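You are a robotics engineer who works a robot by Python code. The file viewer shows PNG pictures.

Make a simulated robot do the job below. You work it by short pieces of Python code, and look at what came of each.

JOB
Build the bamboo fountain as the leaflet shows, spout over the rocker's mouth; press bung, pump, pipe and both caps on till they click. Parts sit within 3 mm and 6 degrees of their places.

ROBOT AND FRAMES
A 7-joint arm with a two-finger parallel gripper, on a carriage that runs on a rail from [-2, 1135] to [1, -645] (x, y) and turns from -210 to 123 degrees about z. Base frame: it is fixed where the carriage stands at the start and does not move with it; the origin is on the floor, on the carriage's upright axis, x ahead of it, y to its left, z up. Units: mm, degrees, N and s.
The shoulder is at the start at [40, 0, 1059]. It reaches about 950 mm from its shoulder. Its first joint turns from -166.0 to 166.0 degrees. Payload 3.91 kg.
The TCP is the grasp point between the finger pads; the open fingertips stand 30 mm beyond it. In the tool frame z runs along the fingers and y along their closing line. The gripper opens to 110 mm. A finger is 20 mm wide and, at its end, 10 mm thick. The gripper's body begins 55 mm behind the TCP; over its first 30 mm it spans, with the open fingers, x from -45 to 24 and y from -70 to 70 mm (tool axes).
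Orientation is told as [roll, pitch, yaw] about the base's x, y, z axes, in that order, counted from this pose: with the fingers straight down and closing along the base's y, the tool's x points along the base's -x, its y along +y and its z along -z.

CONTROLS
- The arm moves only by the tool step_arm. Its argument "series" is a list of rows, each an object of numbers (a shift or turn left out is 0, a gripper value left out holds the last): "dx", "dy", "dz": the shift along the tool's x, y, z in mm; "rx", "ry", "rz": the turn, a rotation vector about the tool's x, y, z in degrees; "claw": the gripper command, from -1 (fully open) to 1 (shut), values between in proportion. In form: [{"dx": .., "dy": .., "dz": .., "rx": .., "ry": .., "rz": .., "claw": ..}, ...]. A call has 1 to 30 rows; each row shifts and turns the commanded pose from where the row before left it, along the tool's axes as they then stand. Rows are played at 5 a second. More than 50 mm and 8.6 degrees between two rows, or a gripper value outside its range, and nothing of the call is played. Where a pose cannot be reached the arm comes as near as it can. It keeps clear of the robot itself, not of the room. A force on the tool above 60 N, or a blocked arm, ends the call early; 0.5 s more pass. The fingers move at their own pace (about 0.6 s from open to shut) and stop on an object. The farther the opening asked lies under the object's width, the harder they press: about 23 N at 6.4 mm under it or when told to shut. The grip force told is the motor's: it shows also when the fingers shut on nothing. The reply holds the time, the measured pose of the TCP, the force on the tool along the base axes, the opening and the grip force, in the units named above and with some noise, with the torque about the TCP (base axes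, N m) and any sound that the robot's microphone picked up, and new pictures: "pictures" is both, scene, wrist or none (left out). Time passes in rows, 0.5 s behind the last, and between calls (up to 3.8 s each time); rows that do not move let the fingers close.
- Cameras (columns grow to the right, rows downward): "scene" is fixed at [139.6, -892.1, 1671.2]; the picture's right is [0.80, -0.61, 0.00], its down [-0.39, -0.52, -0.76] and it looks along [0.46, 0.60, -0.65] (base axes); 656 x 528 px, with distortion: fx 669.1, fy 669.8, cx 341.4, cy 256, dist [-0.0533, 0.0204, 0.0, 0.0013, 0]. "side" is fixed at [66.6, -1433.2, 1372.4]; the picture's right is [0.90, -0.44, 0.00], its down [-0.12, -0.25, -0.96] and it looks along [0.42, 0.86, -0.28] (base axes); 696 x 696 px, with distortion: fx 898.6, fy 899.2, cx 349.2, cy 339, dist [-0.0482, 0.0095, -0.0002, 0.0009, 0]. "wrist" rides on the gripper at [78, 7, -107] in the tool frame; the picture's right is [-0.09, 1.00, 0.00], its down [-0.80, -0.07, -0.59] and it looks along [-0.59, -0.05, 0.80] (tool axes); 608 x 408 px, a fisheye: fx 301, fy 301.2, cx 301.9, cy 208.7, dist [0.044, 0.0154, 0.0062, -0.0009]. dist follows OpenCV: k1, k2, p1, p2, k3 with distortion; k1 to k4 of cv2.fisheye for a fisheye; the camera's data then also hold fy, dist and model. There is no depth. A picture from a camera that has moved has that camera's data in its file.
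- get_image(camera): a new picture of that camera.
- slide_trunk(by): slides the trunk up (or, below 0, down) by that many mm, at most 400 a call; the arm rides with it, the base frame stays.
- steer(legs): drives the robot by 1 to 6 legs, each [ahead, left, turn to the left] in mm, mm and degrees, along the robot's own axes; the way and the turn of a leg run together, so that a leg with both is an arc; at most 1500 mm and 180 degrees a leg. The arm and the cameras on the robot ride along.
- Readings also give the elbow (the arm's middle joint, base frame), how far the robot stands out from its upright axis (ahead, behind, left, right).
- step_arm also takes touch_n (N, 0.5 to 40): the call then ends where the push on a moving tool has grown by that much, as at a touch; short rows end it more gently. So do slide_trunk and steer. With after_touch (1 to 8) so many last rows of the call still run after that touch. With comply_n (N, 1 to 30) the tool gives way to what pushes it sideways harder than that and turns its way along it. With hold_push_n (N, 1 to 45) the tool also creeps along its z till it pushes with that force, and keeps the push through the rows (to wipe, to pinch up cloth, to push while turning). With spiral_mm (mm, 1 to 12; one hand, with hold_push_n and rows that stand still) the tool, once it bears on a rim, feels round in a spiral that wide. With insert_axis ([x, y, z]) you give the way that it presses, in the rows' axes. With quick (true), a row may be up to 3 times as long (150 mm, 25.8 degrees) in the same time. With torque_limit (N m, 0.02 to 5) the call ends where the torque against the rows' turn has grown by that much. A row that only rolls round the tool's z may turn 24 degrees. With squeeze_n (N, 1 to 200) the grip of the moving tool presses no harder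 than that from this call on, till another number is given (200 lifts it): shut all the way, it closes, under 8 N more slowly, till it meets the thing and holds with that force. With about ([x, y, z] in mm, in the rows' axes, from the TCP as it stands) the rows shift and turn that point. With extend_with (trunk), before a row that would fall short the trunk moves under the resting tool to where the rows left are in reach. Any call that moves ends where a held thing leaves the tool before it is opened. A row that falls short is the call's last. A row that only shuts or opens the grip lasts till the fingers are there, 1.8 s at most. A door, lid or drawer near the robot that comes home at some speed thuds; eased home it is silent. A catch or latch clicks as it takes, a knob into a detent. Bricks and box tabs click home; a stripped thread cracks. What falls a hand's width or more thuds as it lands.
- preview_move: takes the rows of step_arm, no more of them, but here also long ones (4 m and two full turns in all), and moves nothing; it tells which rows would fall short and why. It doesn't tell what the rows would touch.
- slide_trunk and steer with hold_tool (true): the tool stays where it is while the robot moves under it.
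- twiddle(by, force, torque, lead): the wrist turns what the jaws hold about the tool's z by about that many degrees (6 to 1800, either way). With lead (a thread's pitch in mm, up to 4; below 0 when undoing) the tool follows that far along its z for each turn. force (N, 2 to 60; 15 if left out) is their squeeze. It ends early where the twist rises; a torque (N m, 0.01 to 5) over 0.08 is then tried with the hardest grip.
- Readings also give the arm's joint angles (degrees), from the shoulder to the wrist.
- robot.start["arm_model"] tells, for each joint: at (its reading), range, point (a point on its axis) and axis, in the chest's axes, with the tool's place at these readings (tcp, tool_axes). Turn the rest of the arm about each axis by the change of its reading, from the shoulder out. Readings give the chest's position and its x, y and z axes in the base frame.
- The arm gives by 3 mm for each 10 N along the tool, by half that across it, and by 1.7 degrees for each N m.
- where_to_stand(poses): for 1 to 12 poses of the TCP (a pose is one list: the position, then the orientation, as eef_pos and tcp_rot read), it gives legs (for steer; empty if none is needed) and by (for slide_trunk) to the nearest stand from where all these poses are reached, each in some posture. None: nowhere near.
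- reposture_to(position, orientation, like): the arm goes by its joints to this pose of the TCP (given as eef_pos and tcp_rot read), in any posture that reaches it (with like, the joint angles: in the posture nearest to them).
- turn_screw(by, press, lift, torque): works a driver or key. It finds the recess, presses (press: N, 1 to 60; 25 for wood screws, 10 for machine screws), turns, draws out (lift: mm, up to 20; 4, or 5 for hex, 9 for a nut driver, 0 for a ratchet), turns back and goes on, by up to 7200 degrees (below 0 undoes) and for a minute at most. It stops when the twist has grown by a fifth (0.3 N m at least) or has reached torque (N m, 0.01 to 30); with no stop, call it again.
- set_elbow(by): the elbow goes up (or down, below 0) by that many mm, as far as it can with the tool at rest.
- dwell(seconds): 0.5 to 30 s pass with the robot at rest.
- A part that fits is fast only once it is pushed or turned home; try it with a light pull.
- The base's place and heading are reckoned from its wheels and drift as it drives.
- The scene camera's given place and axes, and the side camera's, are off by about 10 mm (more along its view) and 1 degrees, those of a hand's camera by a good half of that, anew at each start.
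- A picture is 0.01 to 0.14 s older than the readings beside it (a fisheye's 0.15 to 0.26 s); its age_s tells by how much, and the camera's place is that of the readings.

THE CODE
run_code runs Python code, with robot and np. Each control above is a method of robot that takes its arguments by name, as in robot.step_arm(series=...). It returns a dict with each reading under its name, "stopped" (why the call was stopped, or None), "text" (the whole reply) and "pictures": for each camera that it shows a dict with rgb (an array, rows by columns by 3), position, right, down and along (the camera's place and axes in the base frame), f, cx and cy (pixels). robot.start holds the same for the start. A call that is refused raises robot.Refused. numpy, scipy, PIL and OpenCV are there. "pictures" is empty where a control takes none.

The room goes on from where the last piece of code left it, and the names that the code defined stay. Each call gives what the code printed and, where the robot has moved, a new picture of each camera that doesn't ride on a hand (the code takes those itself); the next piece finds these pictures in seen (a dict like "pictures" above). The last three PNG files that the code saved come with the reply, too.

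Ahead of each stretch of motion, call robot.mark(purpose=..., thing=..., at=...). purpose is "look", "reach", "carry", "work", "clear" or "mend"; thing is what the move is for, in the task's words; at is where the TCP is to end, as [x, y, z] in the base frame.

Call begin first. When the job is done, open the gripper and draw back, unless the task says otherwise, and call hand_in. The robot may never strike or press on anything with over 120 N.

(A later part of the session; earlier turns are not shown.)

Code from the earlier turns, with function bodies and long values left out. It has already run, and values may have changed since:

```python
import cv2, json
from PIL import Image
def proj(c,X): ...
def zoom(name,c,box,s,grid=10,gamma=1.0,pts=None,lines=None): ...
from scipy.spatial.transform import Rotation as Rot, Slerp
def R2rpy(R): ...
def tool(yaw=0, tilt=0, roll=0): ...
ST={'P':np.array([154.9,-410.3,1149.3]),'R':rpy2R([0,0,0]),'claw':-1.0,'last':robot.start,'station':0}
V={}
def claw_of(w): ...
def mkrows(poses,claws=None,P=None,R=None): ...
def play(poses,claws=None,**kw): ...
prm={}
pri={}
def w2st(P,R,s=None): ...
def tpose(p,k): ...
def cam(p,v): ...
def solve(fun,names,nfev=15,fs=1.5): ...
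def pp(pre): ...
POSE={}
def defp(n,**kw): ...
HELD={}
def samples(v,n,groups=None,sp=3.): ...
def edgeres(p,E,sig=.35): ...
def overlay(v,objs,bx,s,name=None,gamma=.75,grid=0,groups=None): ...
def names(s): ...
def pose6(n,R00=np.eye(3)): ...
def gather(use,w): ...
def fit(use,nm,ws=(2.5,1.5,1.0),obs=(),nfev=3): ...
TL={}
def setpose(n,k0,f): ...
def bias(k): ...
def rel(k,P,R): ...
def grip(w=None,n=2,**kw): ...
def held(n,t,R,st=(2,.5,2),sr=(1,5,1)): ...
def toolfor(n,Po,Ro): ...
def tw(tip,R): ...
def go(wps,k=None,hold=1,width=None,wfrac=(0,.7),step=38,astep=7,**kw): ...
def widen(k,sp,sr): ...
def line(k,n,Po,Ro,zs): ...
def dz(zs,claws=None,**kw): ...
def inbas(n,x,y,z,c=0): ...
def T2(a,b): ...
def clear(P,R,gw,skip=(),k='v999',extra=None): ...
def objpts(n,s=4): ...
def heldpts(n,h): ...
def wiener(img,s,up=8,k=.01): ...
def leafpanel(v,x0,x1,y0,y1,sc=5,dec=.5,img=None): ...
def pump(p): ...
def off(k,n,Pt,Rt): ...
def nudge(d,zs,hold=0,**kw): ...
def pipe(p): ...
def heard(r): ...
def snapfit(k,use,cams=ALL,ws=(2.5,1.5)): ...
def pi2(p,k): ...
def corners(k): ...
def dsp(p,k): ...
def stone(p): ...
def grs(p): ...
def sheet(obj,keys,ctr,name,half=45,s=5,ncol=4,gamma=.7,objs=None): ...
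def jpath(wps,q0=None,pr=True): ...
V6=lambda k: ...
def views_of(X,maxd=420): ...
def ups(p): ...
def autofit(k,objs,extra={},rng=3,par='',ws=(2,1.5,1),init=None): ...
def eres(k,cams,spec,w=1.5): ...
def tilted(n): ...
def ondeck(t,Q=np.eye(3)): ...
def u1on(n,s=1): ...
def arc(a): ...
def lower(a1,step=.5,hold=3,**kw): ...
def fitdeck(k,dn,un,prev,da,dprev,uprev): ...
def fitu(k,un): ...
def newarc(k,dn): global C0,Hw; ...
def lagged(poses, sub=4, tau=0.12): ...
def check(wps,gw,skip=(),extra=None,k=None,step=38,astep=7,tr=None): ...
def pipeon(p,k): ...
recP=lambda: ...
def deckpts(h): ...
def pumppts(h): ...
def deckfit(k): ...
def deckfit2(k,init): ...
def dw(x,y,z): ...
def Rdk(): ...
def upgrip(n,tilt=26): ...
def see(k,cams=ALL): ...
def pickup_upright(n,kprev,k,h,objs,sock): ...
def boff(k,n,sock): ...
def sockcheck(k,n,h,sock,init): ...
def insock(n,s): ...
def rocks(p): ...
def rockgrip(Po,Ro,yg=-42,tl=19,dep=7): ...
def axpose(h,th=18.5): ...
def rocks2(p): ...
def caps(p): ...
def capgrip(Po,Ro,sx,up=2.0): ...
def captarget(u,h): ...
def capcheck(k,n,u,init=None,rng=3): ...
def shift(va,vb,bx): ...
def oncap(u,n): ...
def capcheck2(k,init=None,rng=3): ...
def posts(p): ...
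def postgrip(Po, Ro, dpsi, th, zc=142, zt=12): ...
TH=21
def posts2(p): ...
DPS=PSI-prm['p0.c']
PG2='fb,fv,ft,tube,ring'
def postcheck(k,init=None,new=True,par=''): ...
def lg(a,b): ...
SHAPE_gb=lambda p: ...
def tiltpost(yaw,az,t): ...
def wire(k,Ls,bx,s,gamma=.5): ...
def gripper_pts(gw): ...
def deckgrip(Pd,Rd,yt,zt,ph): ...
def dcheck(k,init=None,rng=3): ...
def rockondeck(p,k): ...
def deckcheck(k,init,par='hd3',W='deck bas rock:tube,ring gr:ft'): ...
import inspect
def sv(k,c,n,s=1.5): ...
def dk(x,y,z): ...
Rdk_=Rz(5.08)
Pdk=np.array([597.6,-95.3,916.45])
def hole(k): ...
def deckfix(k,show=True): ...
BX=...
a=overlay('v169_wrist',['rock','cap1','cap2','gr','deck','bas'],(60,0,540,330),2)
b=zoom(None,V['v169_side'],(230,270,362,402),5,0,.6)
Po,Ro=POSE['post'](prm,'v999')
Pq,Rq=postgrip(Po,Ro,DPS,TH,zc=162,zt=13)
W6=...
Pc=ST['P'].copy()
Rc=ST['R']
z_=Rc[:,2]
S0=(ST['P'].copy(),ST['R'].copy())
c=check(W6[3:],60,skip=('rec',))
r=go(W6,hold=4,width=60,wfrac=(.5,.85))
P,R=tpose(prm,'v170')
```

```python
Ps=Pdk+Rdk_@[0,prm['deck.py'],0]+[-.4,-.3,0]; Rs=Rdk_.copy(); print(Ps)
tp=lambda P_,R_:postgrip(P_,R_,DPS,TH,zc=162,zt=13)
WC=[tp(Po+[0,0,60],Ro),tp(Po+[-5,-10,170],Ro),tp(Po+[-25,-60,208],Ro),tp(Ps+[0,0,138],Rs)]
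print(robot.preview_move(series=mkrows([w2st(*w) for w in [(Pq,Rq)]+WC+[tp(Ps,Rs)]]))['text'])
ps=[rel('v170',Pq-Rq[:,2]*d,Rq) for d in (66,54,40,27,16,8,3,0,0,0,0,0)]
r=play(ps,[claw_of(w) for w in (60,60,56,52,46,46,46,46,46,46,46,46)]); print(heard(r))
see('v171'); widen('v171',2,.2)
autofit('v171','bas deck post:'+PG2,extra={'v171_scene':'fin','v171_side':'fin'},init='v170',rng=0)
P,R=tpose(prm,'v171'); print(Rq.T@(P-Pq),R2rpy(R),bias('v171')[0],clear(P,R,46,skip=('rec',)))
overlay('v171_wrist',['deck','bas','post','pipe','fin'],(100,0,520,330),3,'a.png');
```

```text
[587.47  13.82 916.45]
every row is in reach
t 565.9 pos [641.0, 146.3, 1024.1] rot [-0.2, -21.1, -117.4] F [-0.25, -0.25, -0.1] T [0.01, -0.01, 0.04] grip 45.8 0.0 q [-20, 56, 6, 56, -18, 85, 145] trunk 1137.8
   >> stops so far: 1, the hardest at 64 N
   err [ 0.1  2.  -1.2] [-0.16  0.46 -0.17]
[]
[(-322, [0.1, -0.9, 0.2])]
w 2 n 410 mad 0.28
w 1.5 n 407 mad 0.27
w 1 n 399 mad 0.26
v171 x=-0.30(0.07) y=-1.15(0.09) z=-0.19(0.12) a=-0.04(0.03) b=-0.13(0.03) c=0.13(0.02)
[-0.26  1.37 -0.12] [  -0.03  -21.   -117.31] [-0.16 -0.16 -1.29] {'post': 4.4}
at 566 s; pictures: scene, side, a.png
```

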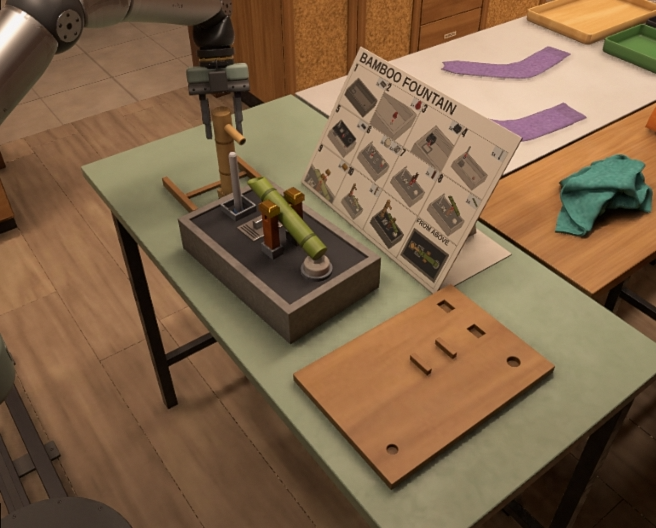

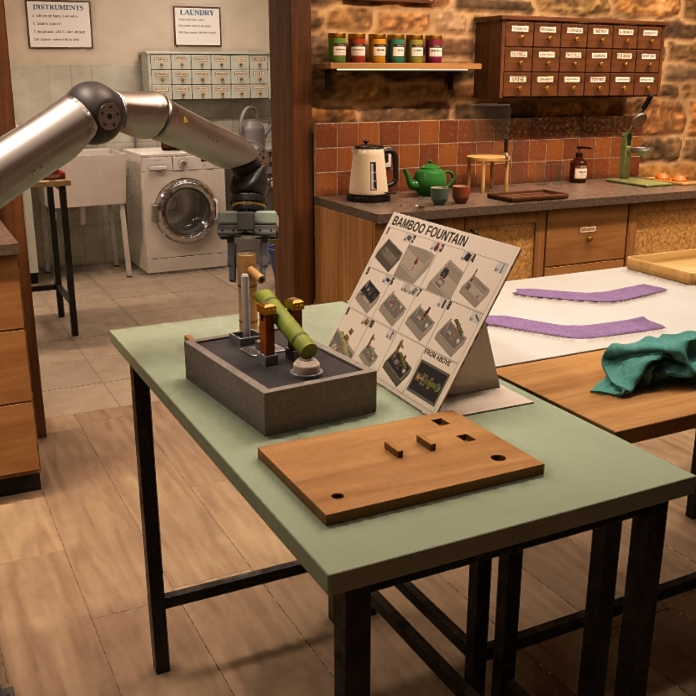

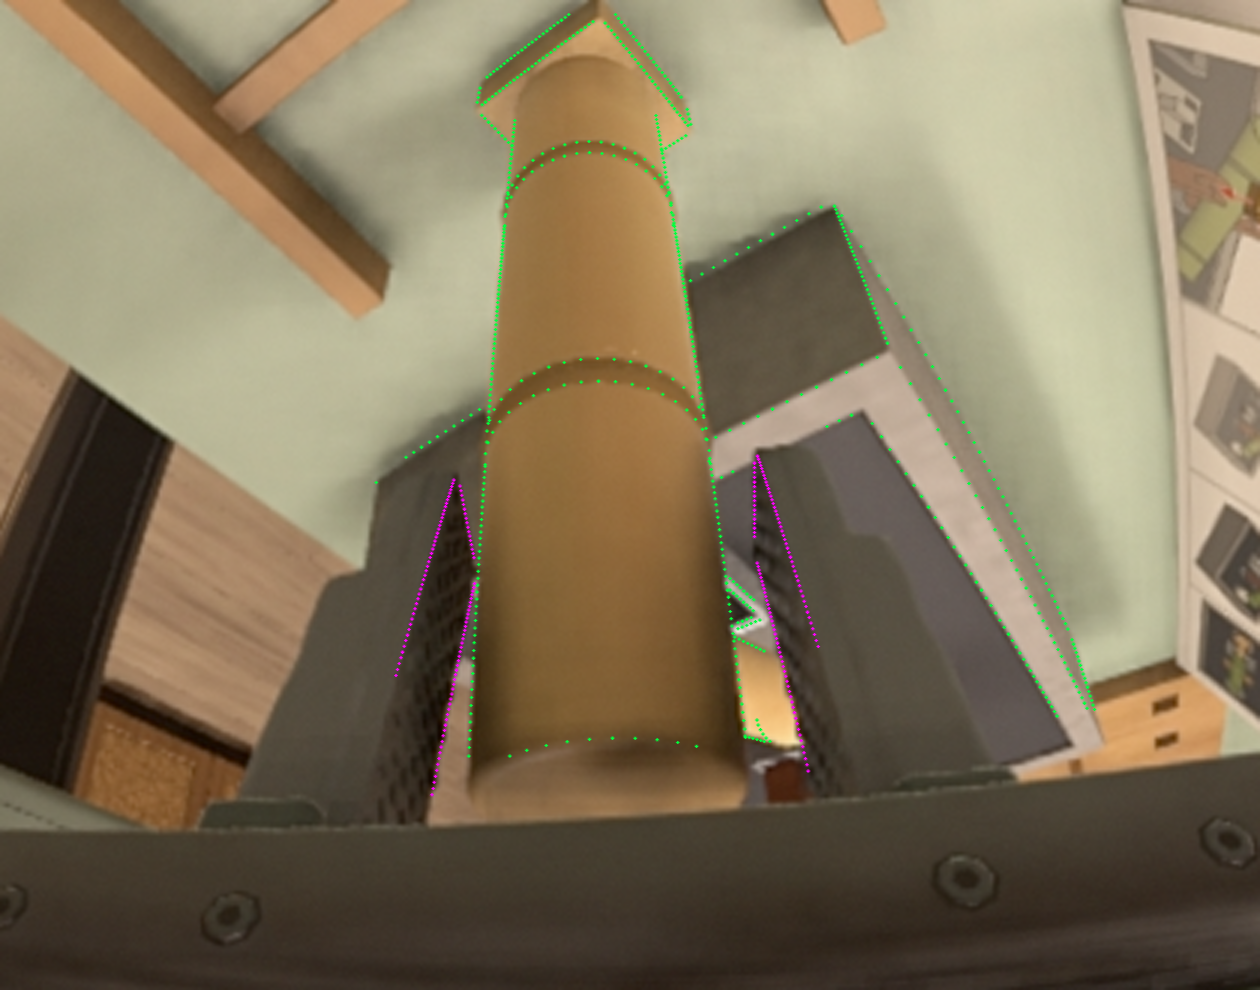

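```python
Pc=ST['P']-ST['R'][:,1]*1.0
r=play([(Pc,ST['R'])]*3,[claw_of(46),1.,1.]); print(heard(r))
assert 33<r['grip_width']<37 and r['grip_force']>20
P,R=tpose(prm,'v171'); P=P-R[:,1]*1.37
setpose('post',172,held('hp2',R.T@(Po-P),R.T@Ro,st=(1.5,1,1.5),sr=(.5,1.,1.5)))
tq=lambda P_,R_:toolfor('hp2',P_,R_)
WC=[tq(Po+[0,0,60],Ro),tq(Po+[-5,-10,165],Ro),tq(Po+[-25,-60,208],Ro),tq(Ps+[0,0,136],Rs)]
c1=check(WC,35,skip=('rec','post'),extra=heldpts('post','hp2'),tr='pipe'); c2=check(WC,35,skip=('rec','post')); print(c1,c2)
assert c1['pipe']>9
robot.mark(purpose='carry',thing='post with the spout',at=[float(x) for x in w2st(*tq(Ps,Rs))[0]])
r=go(WC,k='v171',hold=4); print(heard(r))
d=postcheck('v172',init='v171',par='hp2')
overlay('v172_wrist',['deck','bas','post','pipe','rock'],(100,0,520,330),3,'a.png');
```

```text
t 566.8 pos [640.5, 146.5, 1024.0] rot [-0.2, -21.1, -117.4] F [-0.42, 0.14, 0.22] T [0.01, -0.01, -0.04] grip 34.9 22.7 q [-20, 56, 6, 56, -18, 85, 145] trunk 1137.8
   >> stops so far: 1, the hardest at 64 N
   err [ 0.5  1.7 -1.3] [-0.16  0.46 -0.17]
[]
pipe [40, 40, 40, 40, 40, 40, 40, 40, 40, 40, 40, 40, 40, 40, 40, 40, 40, 40, 40, 40, 40, 40, 40, 40, 40, 40, 34, 27, 21, 18, 17, 17, 16, 16, 16, 16, 16, 16, 16]
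{'table': 2.4, 'rack3': 23.9, 'pipe': 15.4} {}
t 569.9 pos [590.6, 17.5, 1226.9] rot [0.1, -20.9, -117.3] F [0.03, -0.18, -0.88] T [0.02, -0.04, -0.03] grip 34.9 23.1 q [-10, 32, 5, 67, -18, 95, 132] trunk 1139.4
   >> stops so far: 1, the hardest at 64 N
   err [ 1.6 -0.1 -1.2] [-0.11  0.12  0.16]
[]
w 2.5 n 894 mad 0.77
w 2 n 906 mad 0.66
w 1.5 n 890 mad 0.63
w 1 n 857 mad 0.59
v172 x=1.72(0.15) y=1.74(0.22) z=-1.12(0.20) a=-0.48(0.04) b=0.37(0.03) c=0.06(0.03)
hp2 x=58.27(0.07) y=-0.22(0.05) z=163.78(0.20) a=0.06(0.09) b=-0.07(0.05) c=-0.03(0.23)
v172 offset [  1.69   1.2  135.16] rot [-0.42  0.35  0.22] bias [ 2.24  2.16 -2.74]
at 570 s; pictures: scene, side, a.png
```

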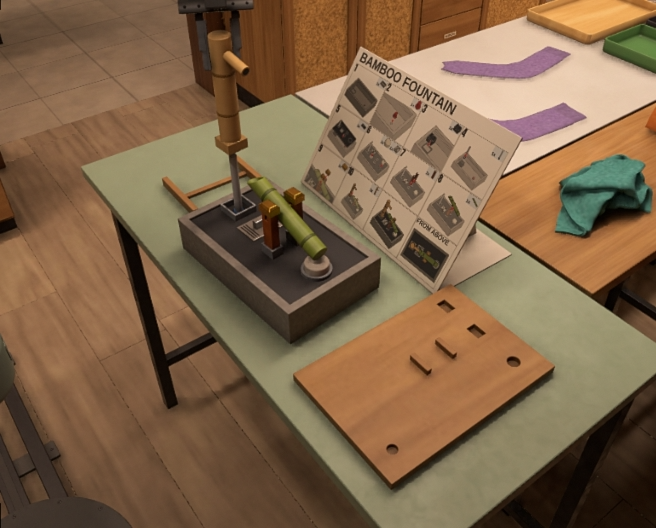

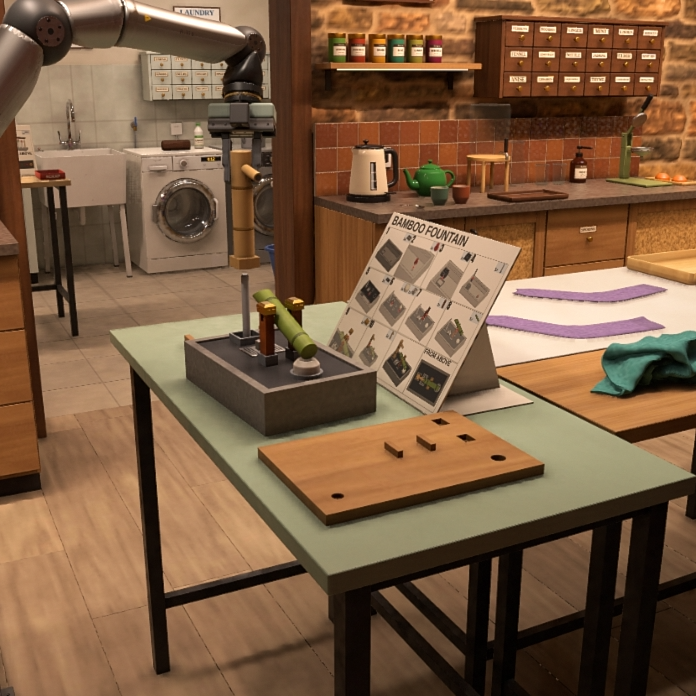

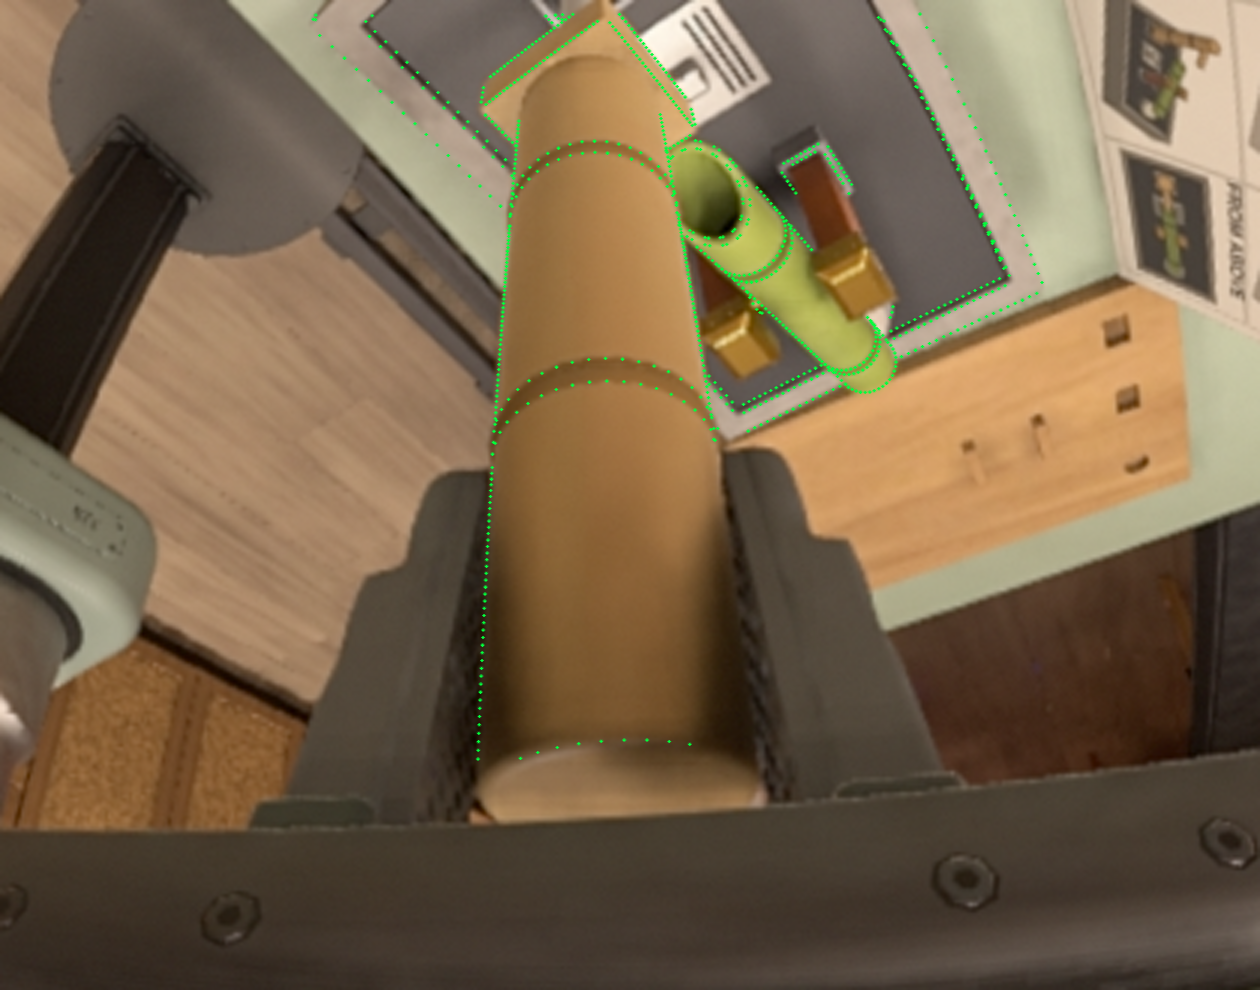

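```python
def postfix(k):
    Pd,Rd=POSE['post'](prm,k); old=POSE['post']
    defp('tmpp',x=(Pd[0],3),y=(Pd[1],3),z=(Pd[2],3),a=(0,1),b=(0,1),c=(0,2))
    POSE['post']=pose6('tmpp',Rd)
    try:
        for w in (2,1.5,1,1):
            E=gather({k+'_scene':'post:'+PG2,k+'_side':'post:'+PG2},w); r=solve(lambda p:edgeres(p,E),names(V6('tmpp')),3)
        P2,R2=POSE['post'](prm,k)
    finally: POSE['post']=old
    print(k,'model',(Rs.T@(Pd-Ps)).round(2),'fixed cams',(Rs.T@(P2-Ps)).round(2),np.degrees(Rot.from_matrix(Rs.T@R2).as_rotvec()).round(2),'sd',[round(ST['sd']['tmpp.'+c],2) for c in 'xyz'],'n',len(r))
for k in ('v132','v133','v134','v135','v136','v170','v172'):
    try: postfix(k)
    except Exception as e: print(k,repr(e))
print([(k,pri[k]) for k in pri if k.startswith('rk2')]); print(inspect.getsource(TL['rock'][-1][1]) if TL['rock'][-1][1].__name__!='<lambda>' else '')
for c_ in 'xyzabc': prm['v172.'+c_]=0.
autofit('v172','deck bas gr:ft,ht post:'+PG2,extra={'v172_scene':'post:'+PG2,'v172_side':'post:'+PG2},par='hp2')
off('v172','post',Ps,Rs)
a=overlay('v172_scene',['post','pipe','deck'],(190,20,290,230),4.5); b=overlay('v172_side',['post','pipe','deck'],(200,140,300,350),4.5)
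Image.fromarray(np.hstack([a,b])).save('a.png')
overlay('v172_wrist',['deck','bas','post','pipe','rock','gr','cap1','cap2'],(190,0,460,160),5.5,'b.png');
```

```text
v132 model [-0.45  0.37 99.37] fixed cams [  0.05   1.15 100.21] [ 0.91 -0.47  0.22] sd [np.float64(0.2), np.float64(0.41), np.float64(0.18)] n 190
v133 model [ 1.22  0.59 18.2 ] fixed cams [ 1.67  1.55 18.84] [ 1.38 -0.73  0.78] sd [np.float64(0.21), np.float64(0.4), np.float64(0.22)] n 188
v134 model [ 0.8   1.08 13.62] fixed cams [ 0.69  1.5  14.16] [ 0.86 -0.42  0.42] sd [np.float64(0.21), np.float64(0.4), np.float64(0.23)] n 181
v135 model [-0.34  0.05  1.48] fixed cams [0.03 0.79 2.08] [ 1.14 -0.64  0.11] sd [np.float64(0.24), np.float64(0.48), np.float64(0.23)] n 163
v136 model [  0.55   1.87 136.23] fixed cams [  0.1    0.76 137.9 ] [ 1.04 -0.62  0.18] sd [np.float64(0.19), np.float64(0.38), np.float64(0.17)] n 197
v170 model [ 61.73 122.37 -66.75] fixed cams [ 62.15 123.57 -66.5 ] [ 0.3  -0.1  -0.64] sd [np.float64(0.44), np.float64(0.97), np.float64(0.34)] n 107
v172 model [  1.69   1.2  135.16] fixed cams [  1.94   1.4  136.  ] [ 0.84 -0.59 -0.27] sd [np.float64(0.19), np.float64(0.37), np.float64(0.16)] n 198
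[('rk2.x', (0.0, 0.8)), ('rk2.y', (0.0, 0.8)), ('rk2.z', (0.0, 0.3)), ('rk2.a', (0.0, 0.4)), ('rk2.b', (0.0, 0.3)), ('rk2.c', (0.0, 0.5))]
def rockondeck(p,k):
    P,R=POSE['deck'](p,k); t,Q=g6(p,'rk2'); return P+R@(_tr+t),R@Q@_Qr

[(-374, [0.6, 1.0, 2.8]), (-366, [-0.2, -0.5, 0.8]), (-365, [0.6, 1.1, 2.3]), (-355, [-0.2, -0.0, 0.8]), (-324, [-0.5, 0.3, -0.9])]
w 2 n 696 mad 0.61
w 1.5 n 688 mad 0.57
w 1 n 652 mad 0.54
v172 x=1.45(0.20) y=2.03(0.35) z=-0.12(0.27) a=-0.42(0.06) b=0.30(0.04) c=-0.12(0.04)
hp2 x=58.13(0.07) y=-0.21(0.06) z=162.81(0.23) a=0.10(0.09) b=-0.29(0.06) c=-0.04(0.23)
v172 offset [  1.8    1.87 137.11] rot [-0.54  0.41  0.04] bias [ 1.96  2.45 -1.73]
at 570 s; pictures: a.png, b.png
```

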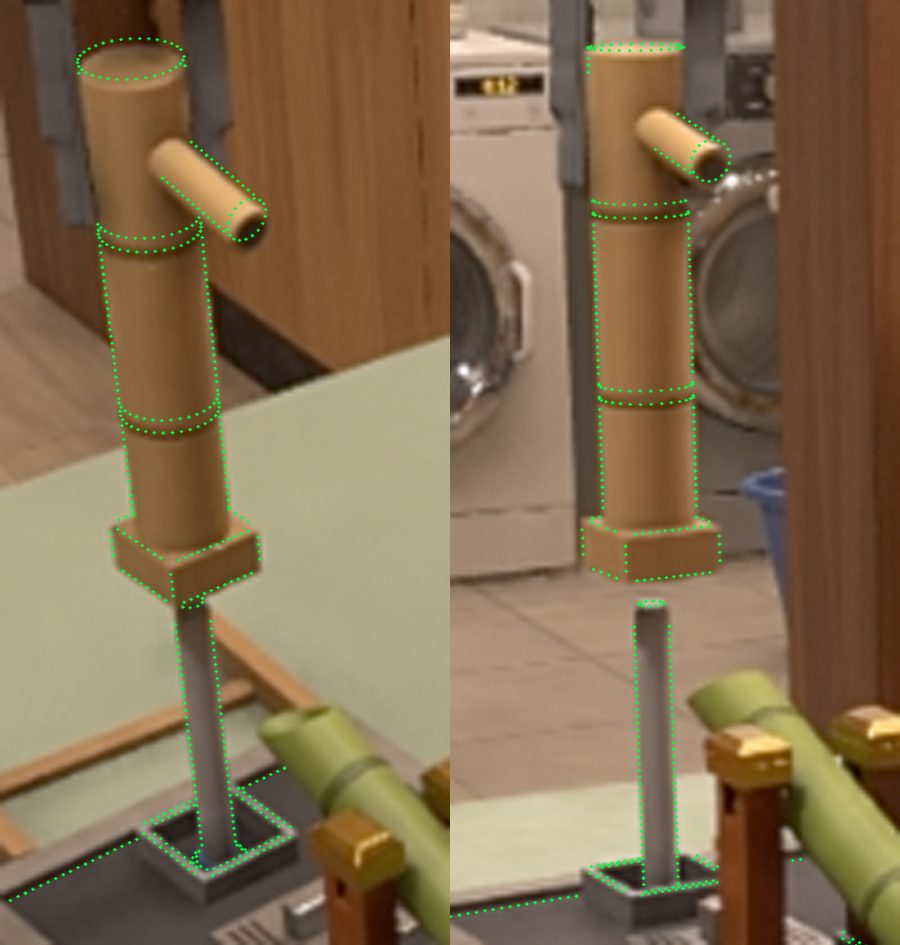

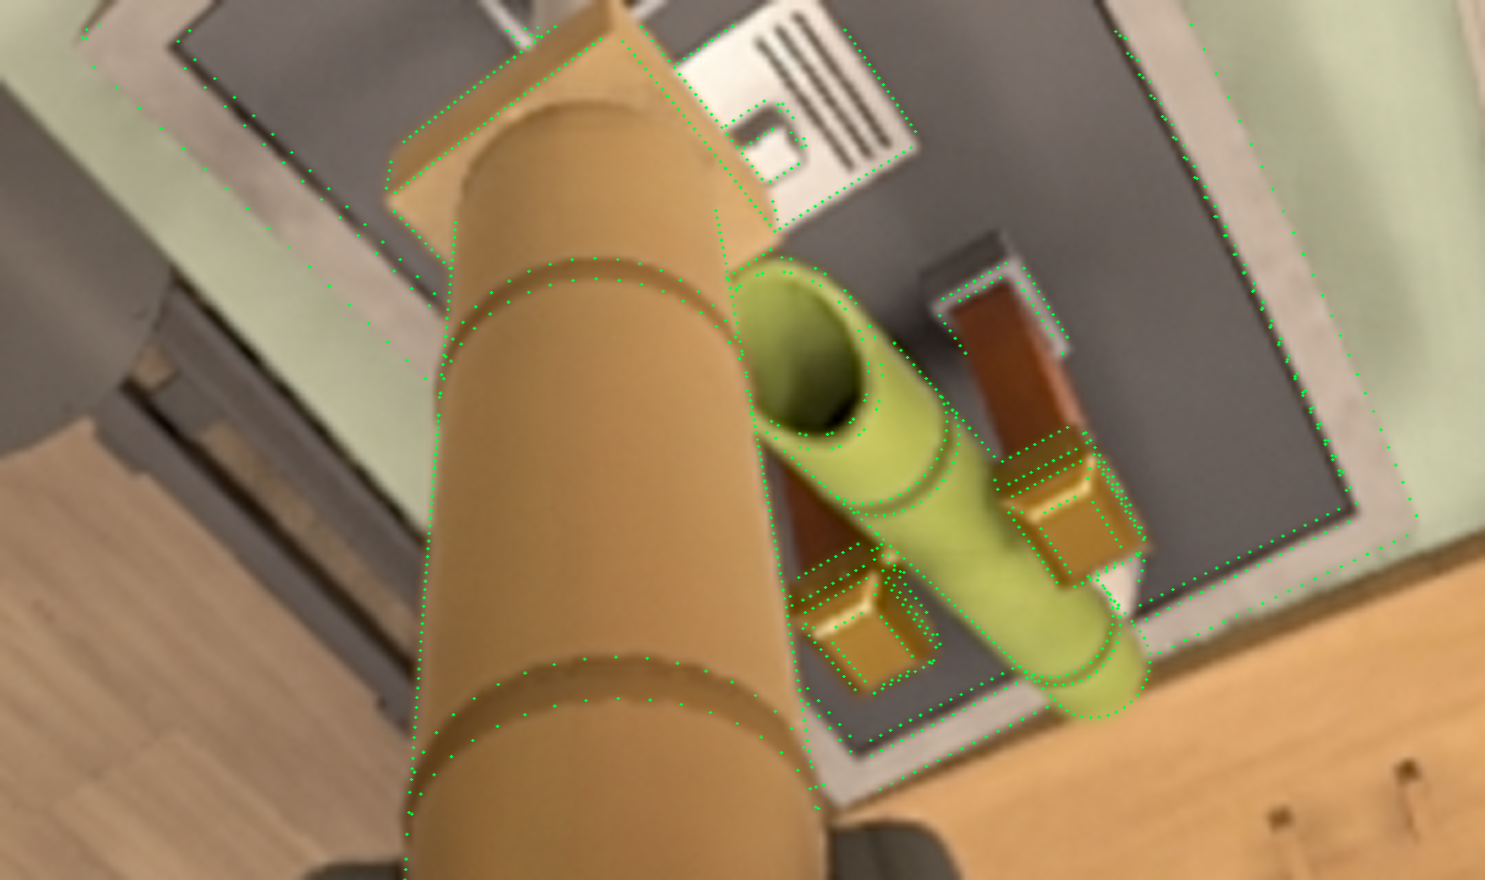

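```python
ims=[]
for k in ('v127','v170','v135','v172'):
    row=[]
    for c in ('scene','side'):
        Pd,Rd=POSE['post'](prm,k); u,v=proj(cam(prm,k+'_'+c),(Pd+[0,0,100])[None])[0].round().astype(int)
        v=max(v,68); im=overlay(k+'_'+c,['post'],(u-32,v-68,u+32,v+68),6); cv2.putText(im,k,(5,im.shape[0]-8),0,.6,(255,255,0),1); row.append(im)
    ims.append(row)
Image.fromarray(np.hstack([r[0] for r in ims])).save('a.png'); Image.fromarray(np.hstack([r[1] for r in ims])).save('b.png')
for k in ('v120','v127','v128','v166','v160'):
    try: postfix(k)
    except Exception as e: print(k,repr(e))
pp('po')
```

```text
v120 model [272.26 185.2  -66.75] fixed cams [272.16 185.23 -67.12] [  0.04   0.02 133.03] sd [np.float64(1.27), np.float64(1.99), np.float64(1.55)] n 84
v127 model [272.26 185.2  -66.75] fixed cams [271.29 184.12 -66.28] [  0.05  -0.04 133.3 ] sd [np.float64(0.36), np.float64(0.6), np.float64(0.26)] n 175
v128 model [272.26 185.2  -66.75] fixed cams [271.44 184.41 -66.33] [  0.06  -0.17 133.4 ] sd [np.float64(0.38), np.float64(0.63), np.float64(0.26)] n 173
v166 model [ 61.73 122.37 -66.75] fixed cams [ 62.09 122.93 -66.67] [-0.33  0.11 -0.53] sd [np.float64(0.55), np.float64(1.16), np.float64(0.61)] n 54
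v160 model [ 61.73 122.37 -66.75] fixed cams [ 62.06 123.24 -66.58] [ 0.05 -0.05 -0.66] sd [np.float64(0.43), np.float64(0.96), np.float64(0.47)] n 80
po a=19.81 fh=18.12 r=17.90 h=198.51 n1=69.15 n2=139.25 nw=2.53 sz=170.48 sl=61.51 sdz=9.09 sr=7.78
at 570 s; pictures: a.png, b.png
```

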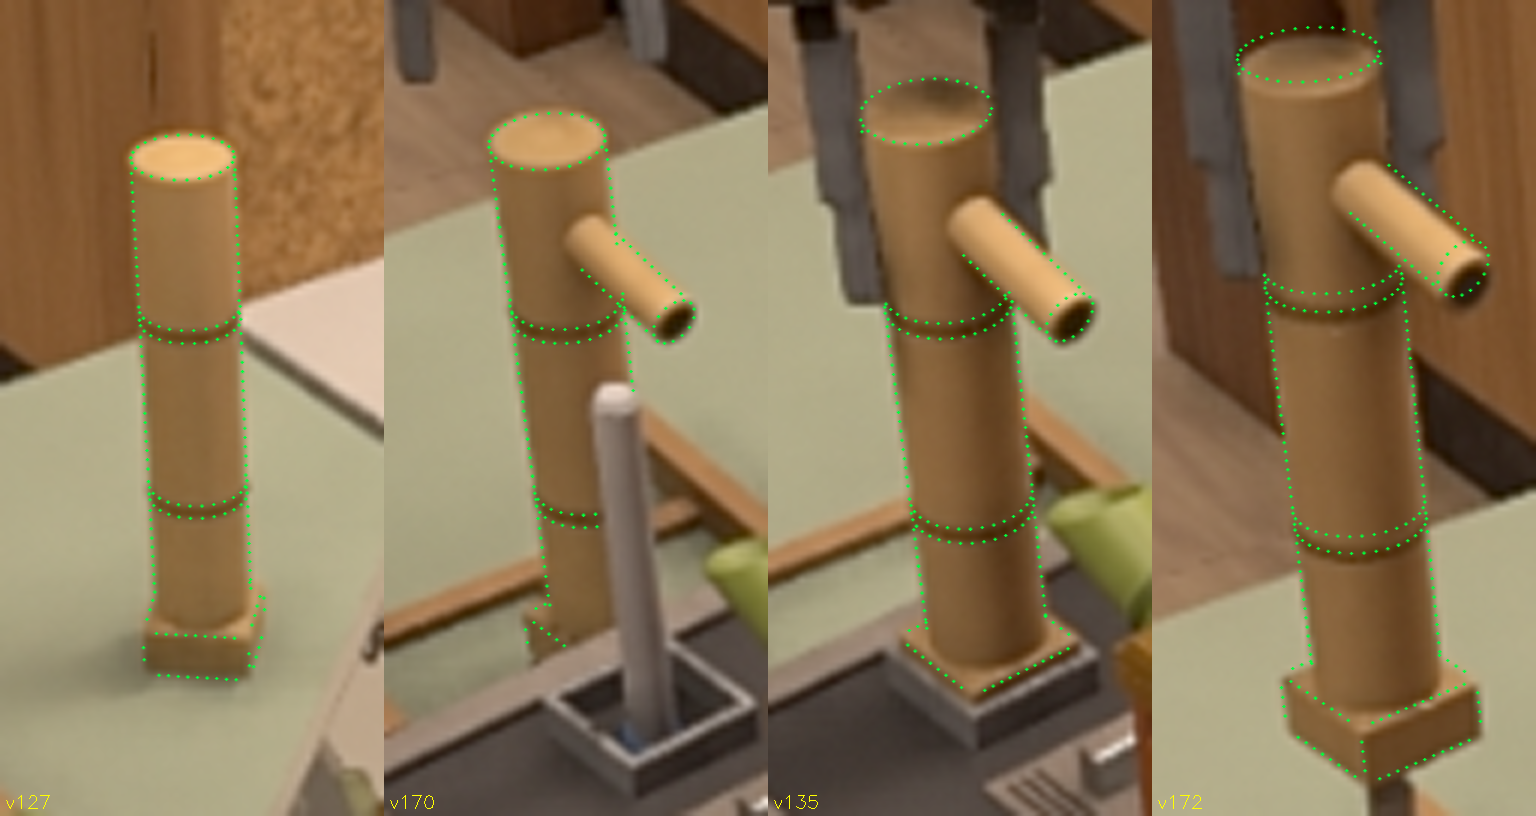

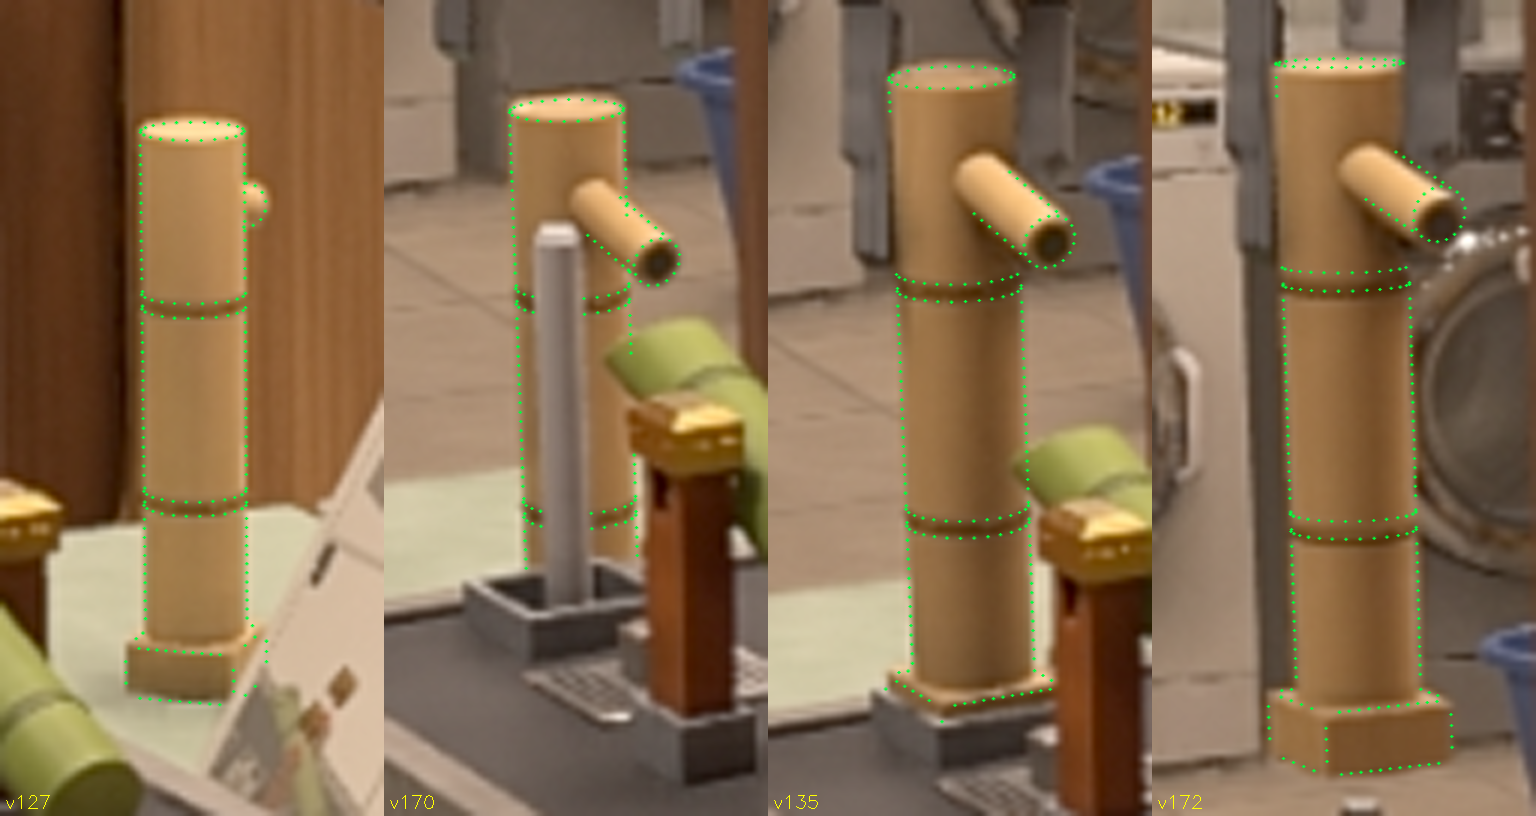

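```python
print({e['g'] if 'g' in e else tuple(e.keys()) for e in samples('v172_scene','post',None,sp=3)})
prm['dks.x']=Pdk[0]-.4; prm['dks.y']=Pdk[1]-.4; pri['dks.x']=(prm['dks.x'],.3); pri['dks.y']=(prm['dks.y'],.3)
pri['dks.c']=(0,.15)
for c_ in 'xyzabc': prm['v172.'+c_]=0.; 
for c_ in 'xyzabc': prm['hp2.'+c_]=pri['hp2.'+c_][0]
pp('hp2')
U={'v172_wrist':'deck bas gr:ft,ht post:'+PG2,'v172_scene':'post fin','v172_side':'post fin'}
fit(U,V6('v172')+' hp2',ws=(2.5,2,1.5,1.2,1)); pp('v172 hp2'); off('v172','post',Ps,Rs)
a=overlay('v172_scene',['post','pipe','deck','fin'],(190,0,290,230),4.2); b=overlay('v172_side',['post','pipe','deck','fin'],(200,120,300,350),4.2)
Image.fromarray(np.hstack([a,b])).save('a.png')
overlay('v172_wrist',['deck','bas','post','pipe','rock','gr','cap1','cap2'],(190,0,460,160),5.5,'b.png');
```

```text
{'top', 'tube', 'fb', 'se', 'sp', 'ft', 'fv', 'ring'}
hp2 x=58.30 y=0.09 z=164.37 a=0.00 b=0.00 c=0.00
w 2.5 n 793 mad 0.67
w 2 n 780 mad 0.67
w 1.5 n 780 mad 0.65
w 1.2 n 750 mad 0.57
w 1 n 767 mad 0.55
v172 x=0.63(0.16) y=-0.11(0.28) z=0.40(0.22) a=-0.16(0.05) b=0.13(0.04) c=-0.08(0.04)
hp2 x=58.35(0.07) y=-0.22(0.05) z=164.56(0.19) a=-0.02(0.07) b=0.07(0.05) c=-0.29(0.17)
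v172 offset [  1.14   0.21 135.89] rot [0.01 0.01 0.35] bias [ 1.15  0.31 -1.21]
at 570 s; pictures: a.png, b.png
```

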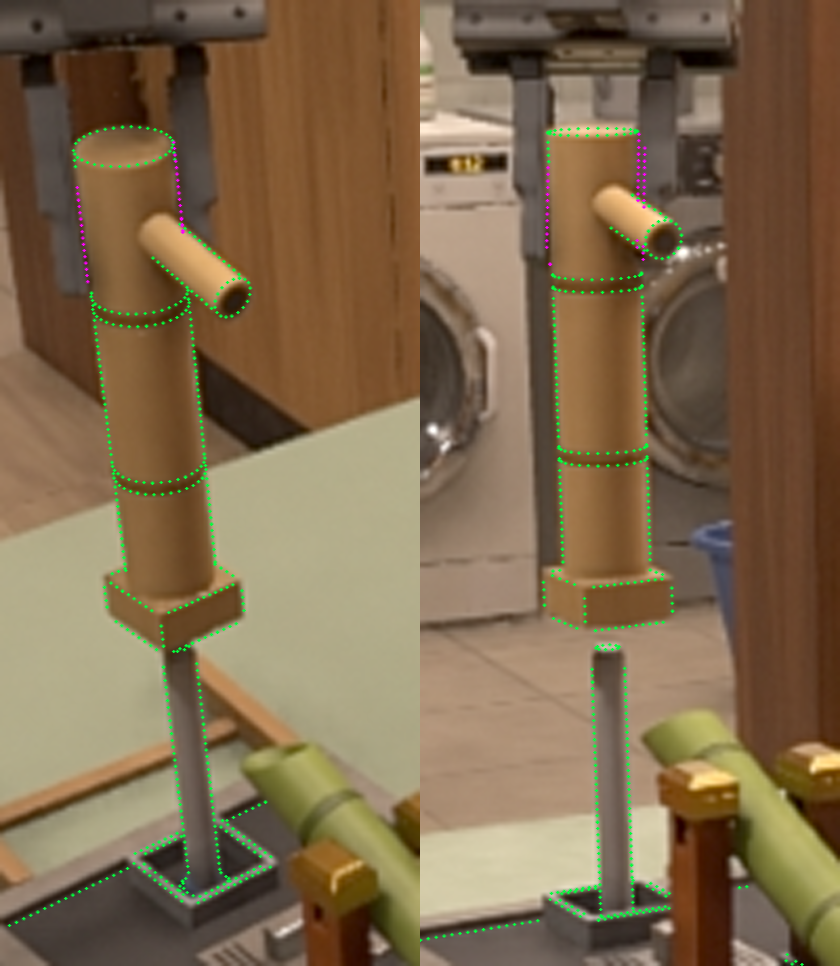

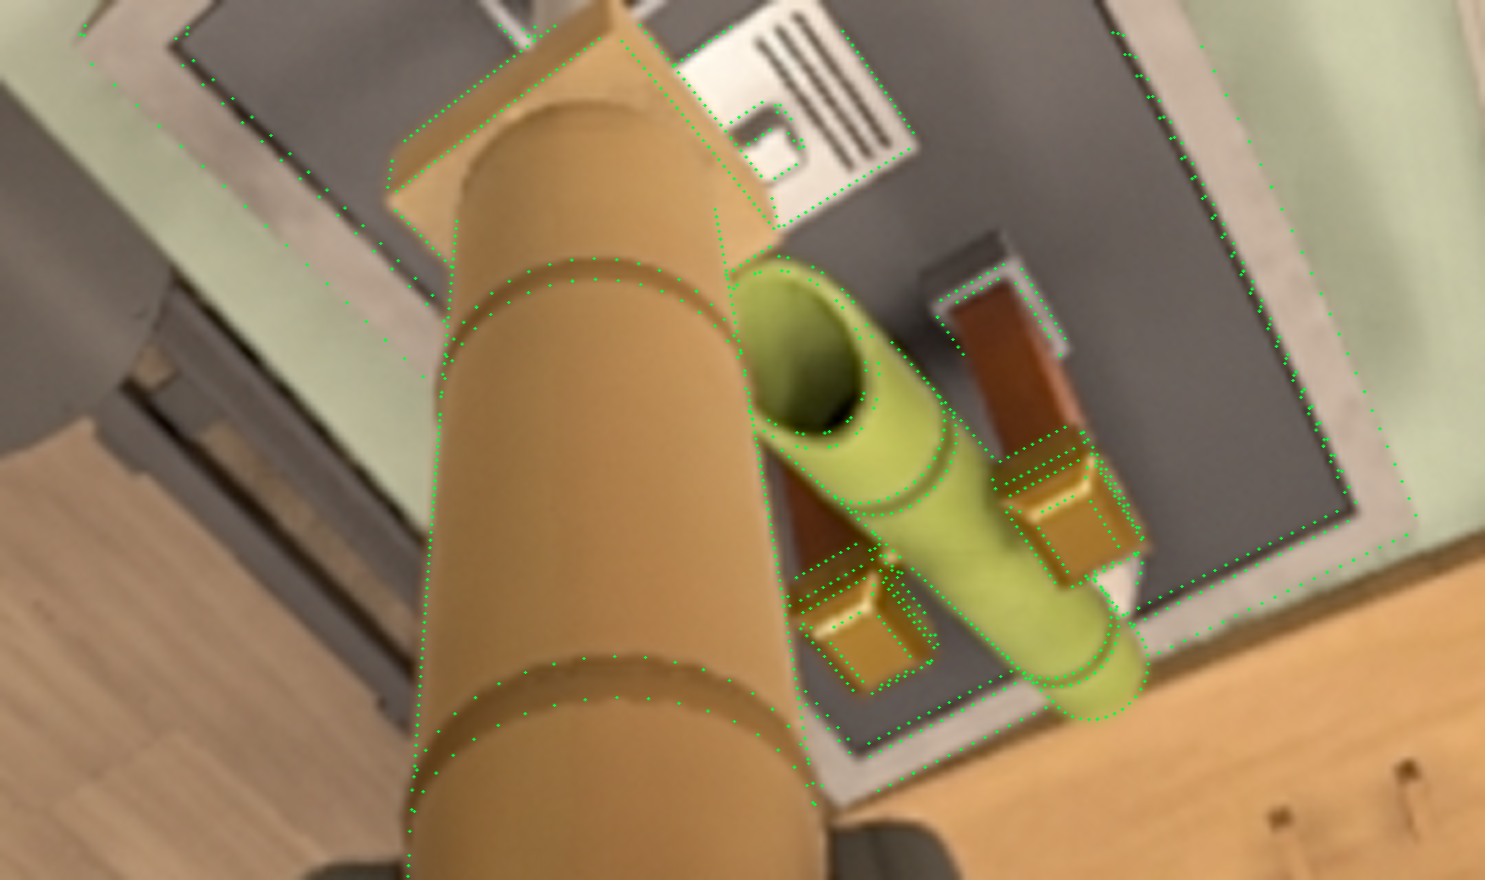

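```python
Pd_,Rd_=POSE['deck'](prm,'v172'); Ps=Pd_+Rd_@[0,prm['deck.py'],0]; Rs=Rd_.copy(); print(Ps)
Pa=Ps+[.15,.15,0]
zs=[134.5,132,128.5,124.5,120.5]+list(np.arange(115.5,22,-5.))+[21.5,19.5,19.5,19.5,19.5,19.5]; print(len(zs))
r=play(line('v172','hp2',Pa,Rs,zs),touch_n=2.5); print(heard(r),r.get('mean force'))
def pcheck(k,init,par='',new=True):
    if new:
        see(k); HELD[k]='post'; widen(k,2,.15)
        for c_ in 'xyzabc': prm[k+'.'+c_]=prm[init+'.'+c_]
    fit({k+'_wrist':'deck bas gr:ft,ht pipe'+(' post:'+PG2 if par else ''),k+'_scene':'post fin',k+'_side':'post fin'},V6(k)+' '+par,ws=(2.5,2,1.5,1.2,1)); pp(k+' '+par)
    return off(k,'post',Ps,Rs)
d=pcheck('v173','v172'); print([shift('v172_wrist','v173_wrist',bx) for bx in ((275,25,325,75),(270,105,335,145))])
overlay('v173_wrist',['deck','bas','post','pipe','gr'],(215,0,395,110),8,'b.png');
a=overlay('v173_scene',['post','deck'],(205,160,275,230),10); b=overlay('v173_side',['post','deck'],(210,290,280,360),10)
Image.fromarray(np.hstack([a,b])).save('a.png')
```

```text
[587.47  13.72 916.45]
30
t 576.1 pos [589.5, 17.7, 1111.0] rot [0.0, -20.8, -117.8] F [0.1, 0.01, -0.68] T [-0.01, 0.0, -0.02] grip 34.9 23.1 q [-10, 36, 5, 79, -19, 80, 137] trunk 1136.4
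   >> stops so far: 1, the hardest at 64 N
   err [ 1.4  0.4 -0.7] [ 0.03  0.16 -0.02]
[] [0.1, 0.01, -0.68]
w 2.5 n 675 mad 0.71
w 2 n 675 mad 0.67
w 1.5 n 670 mad 0.64
w 1.2 n 625 mad 0.56
w 1 n 627 mad 0.55
v173 x=0.27(0.12) y=0.49(0.15) z=0.89(0.09) a=-0.08(0.04) b=-0.04(0.04) c=0.06(0.03)
v173 offset [ 0.99  0.95 20.69] rot [ 0.1  -0.1   0.01] bias [ 1.62  0.88 -0.01]
[(array([-0.75,  0.07]), 0.957), (array([-0.02,  0.  ]), 0.99)]
at 576 s; pictures: scene, side, b.png, a.png
```

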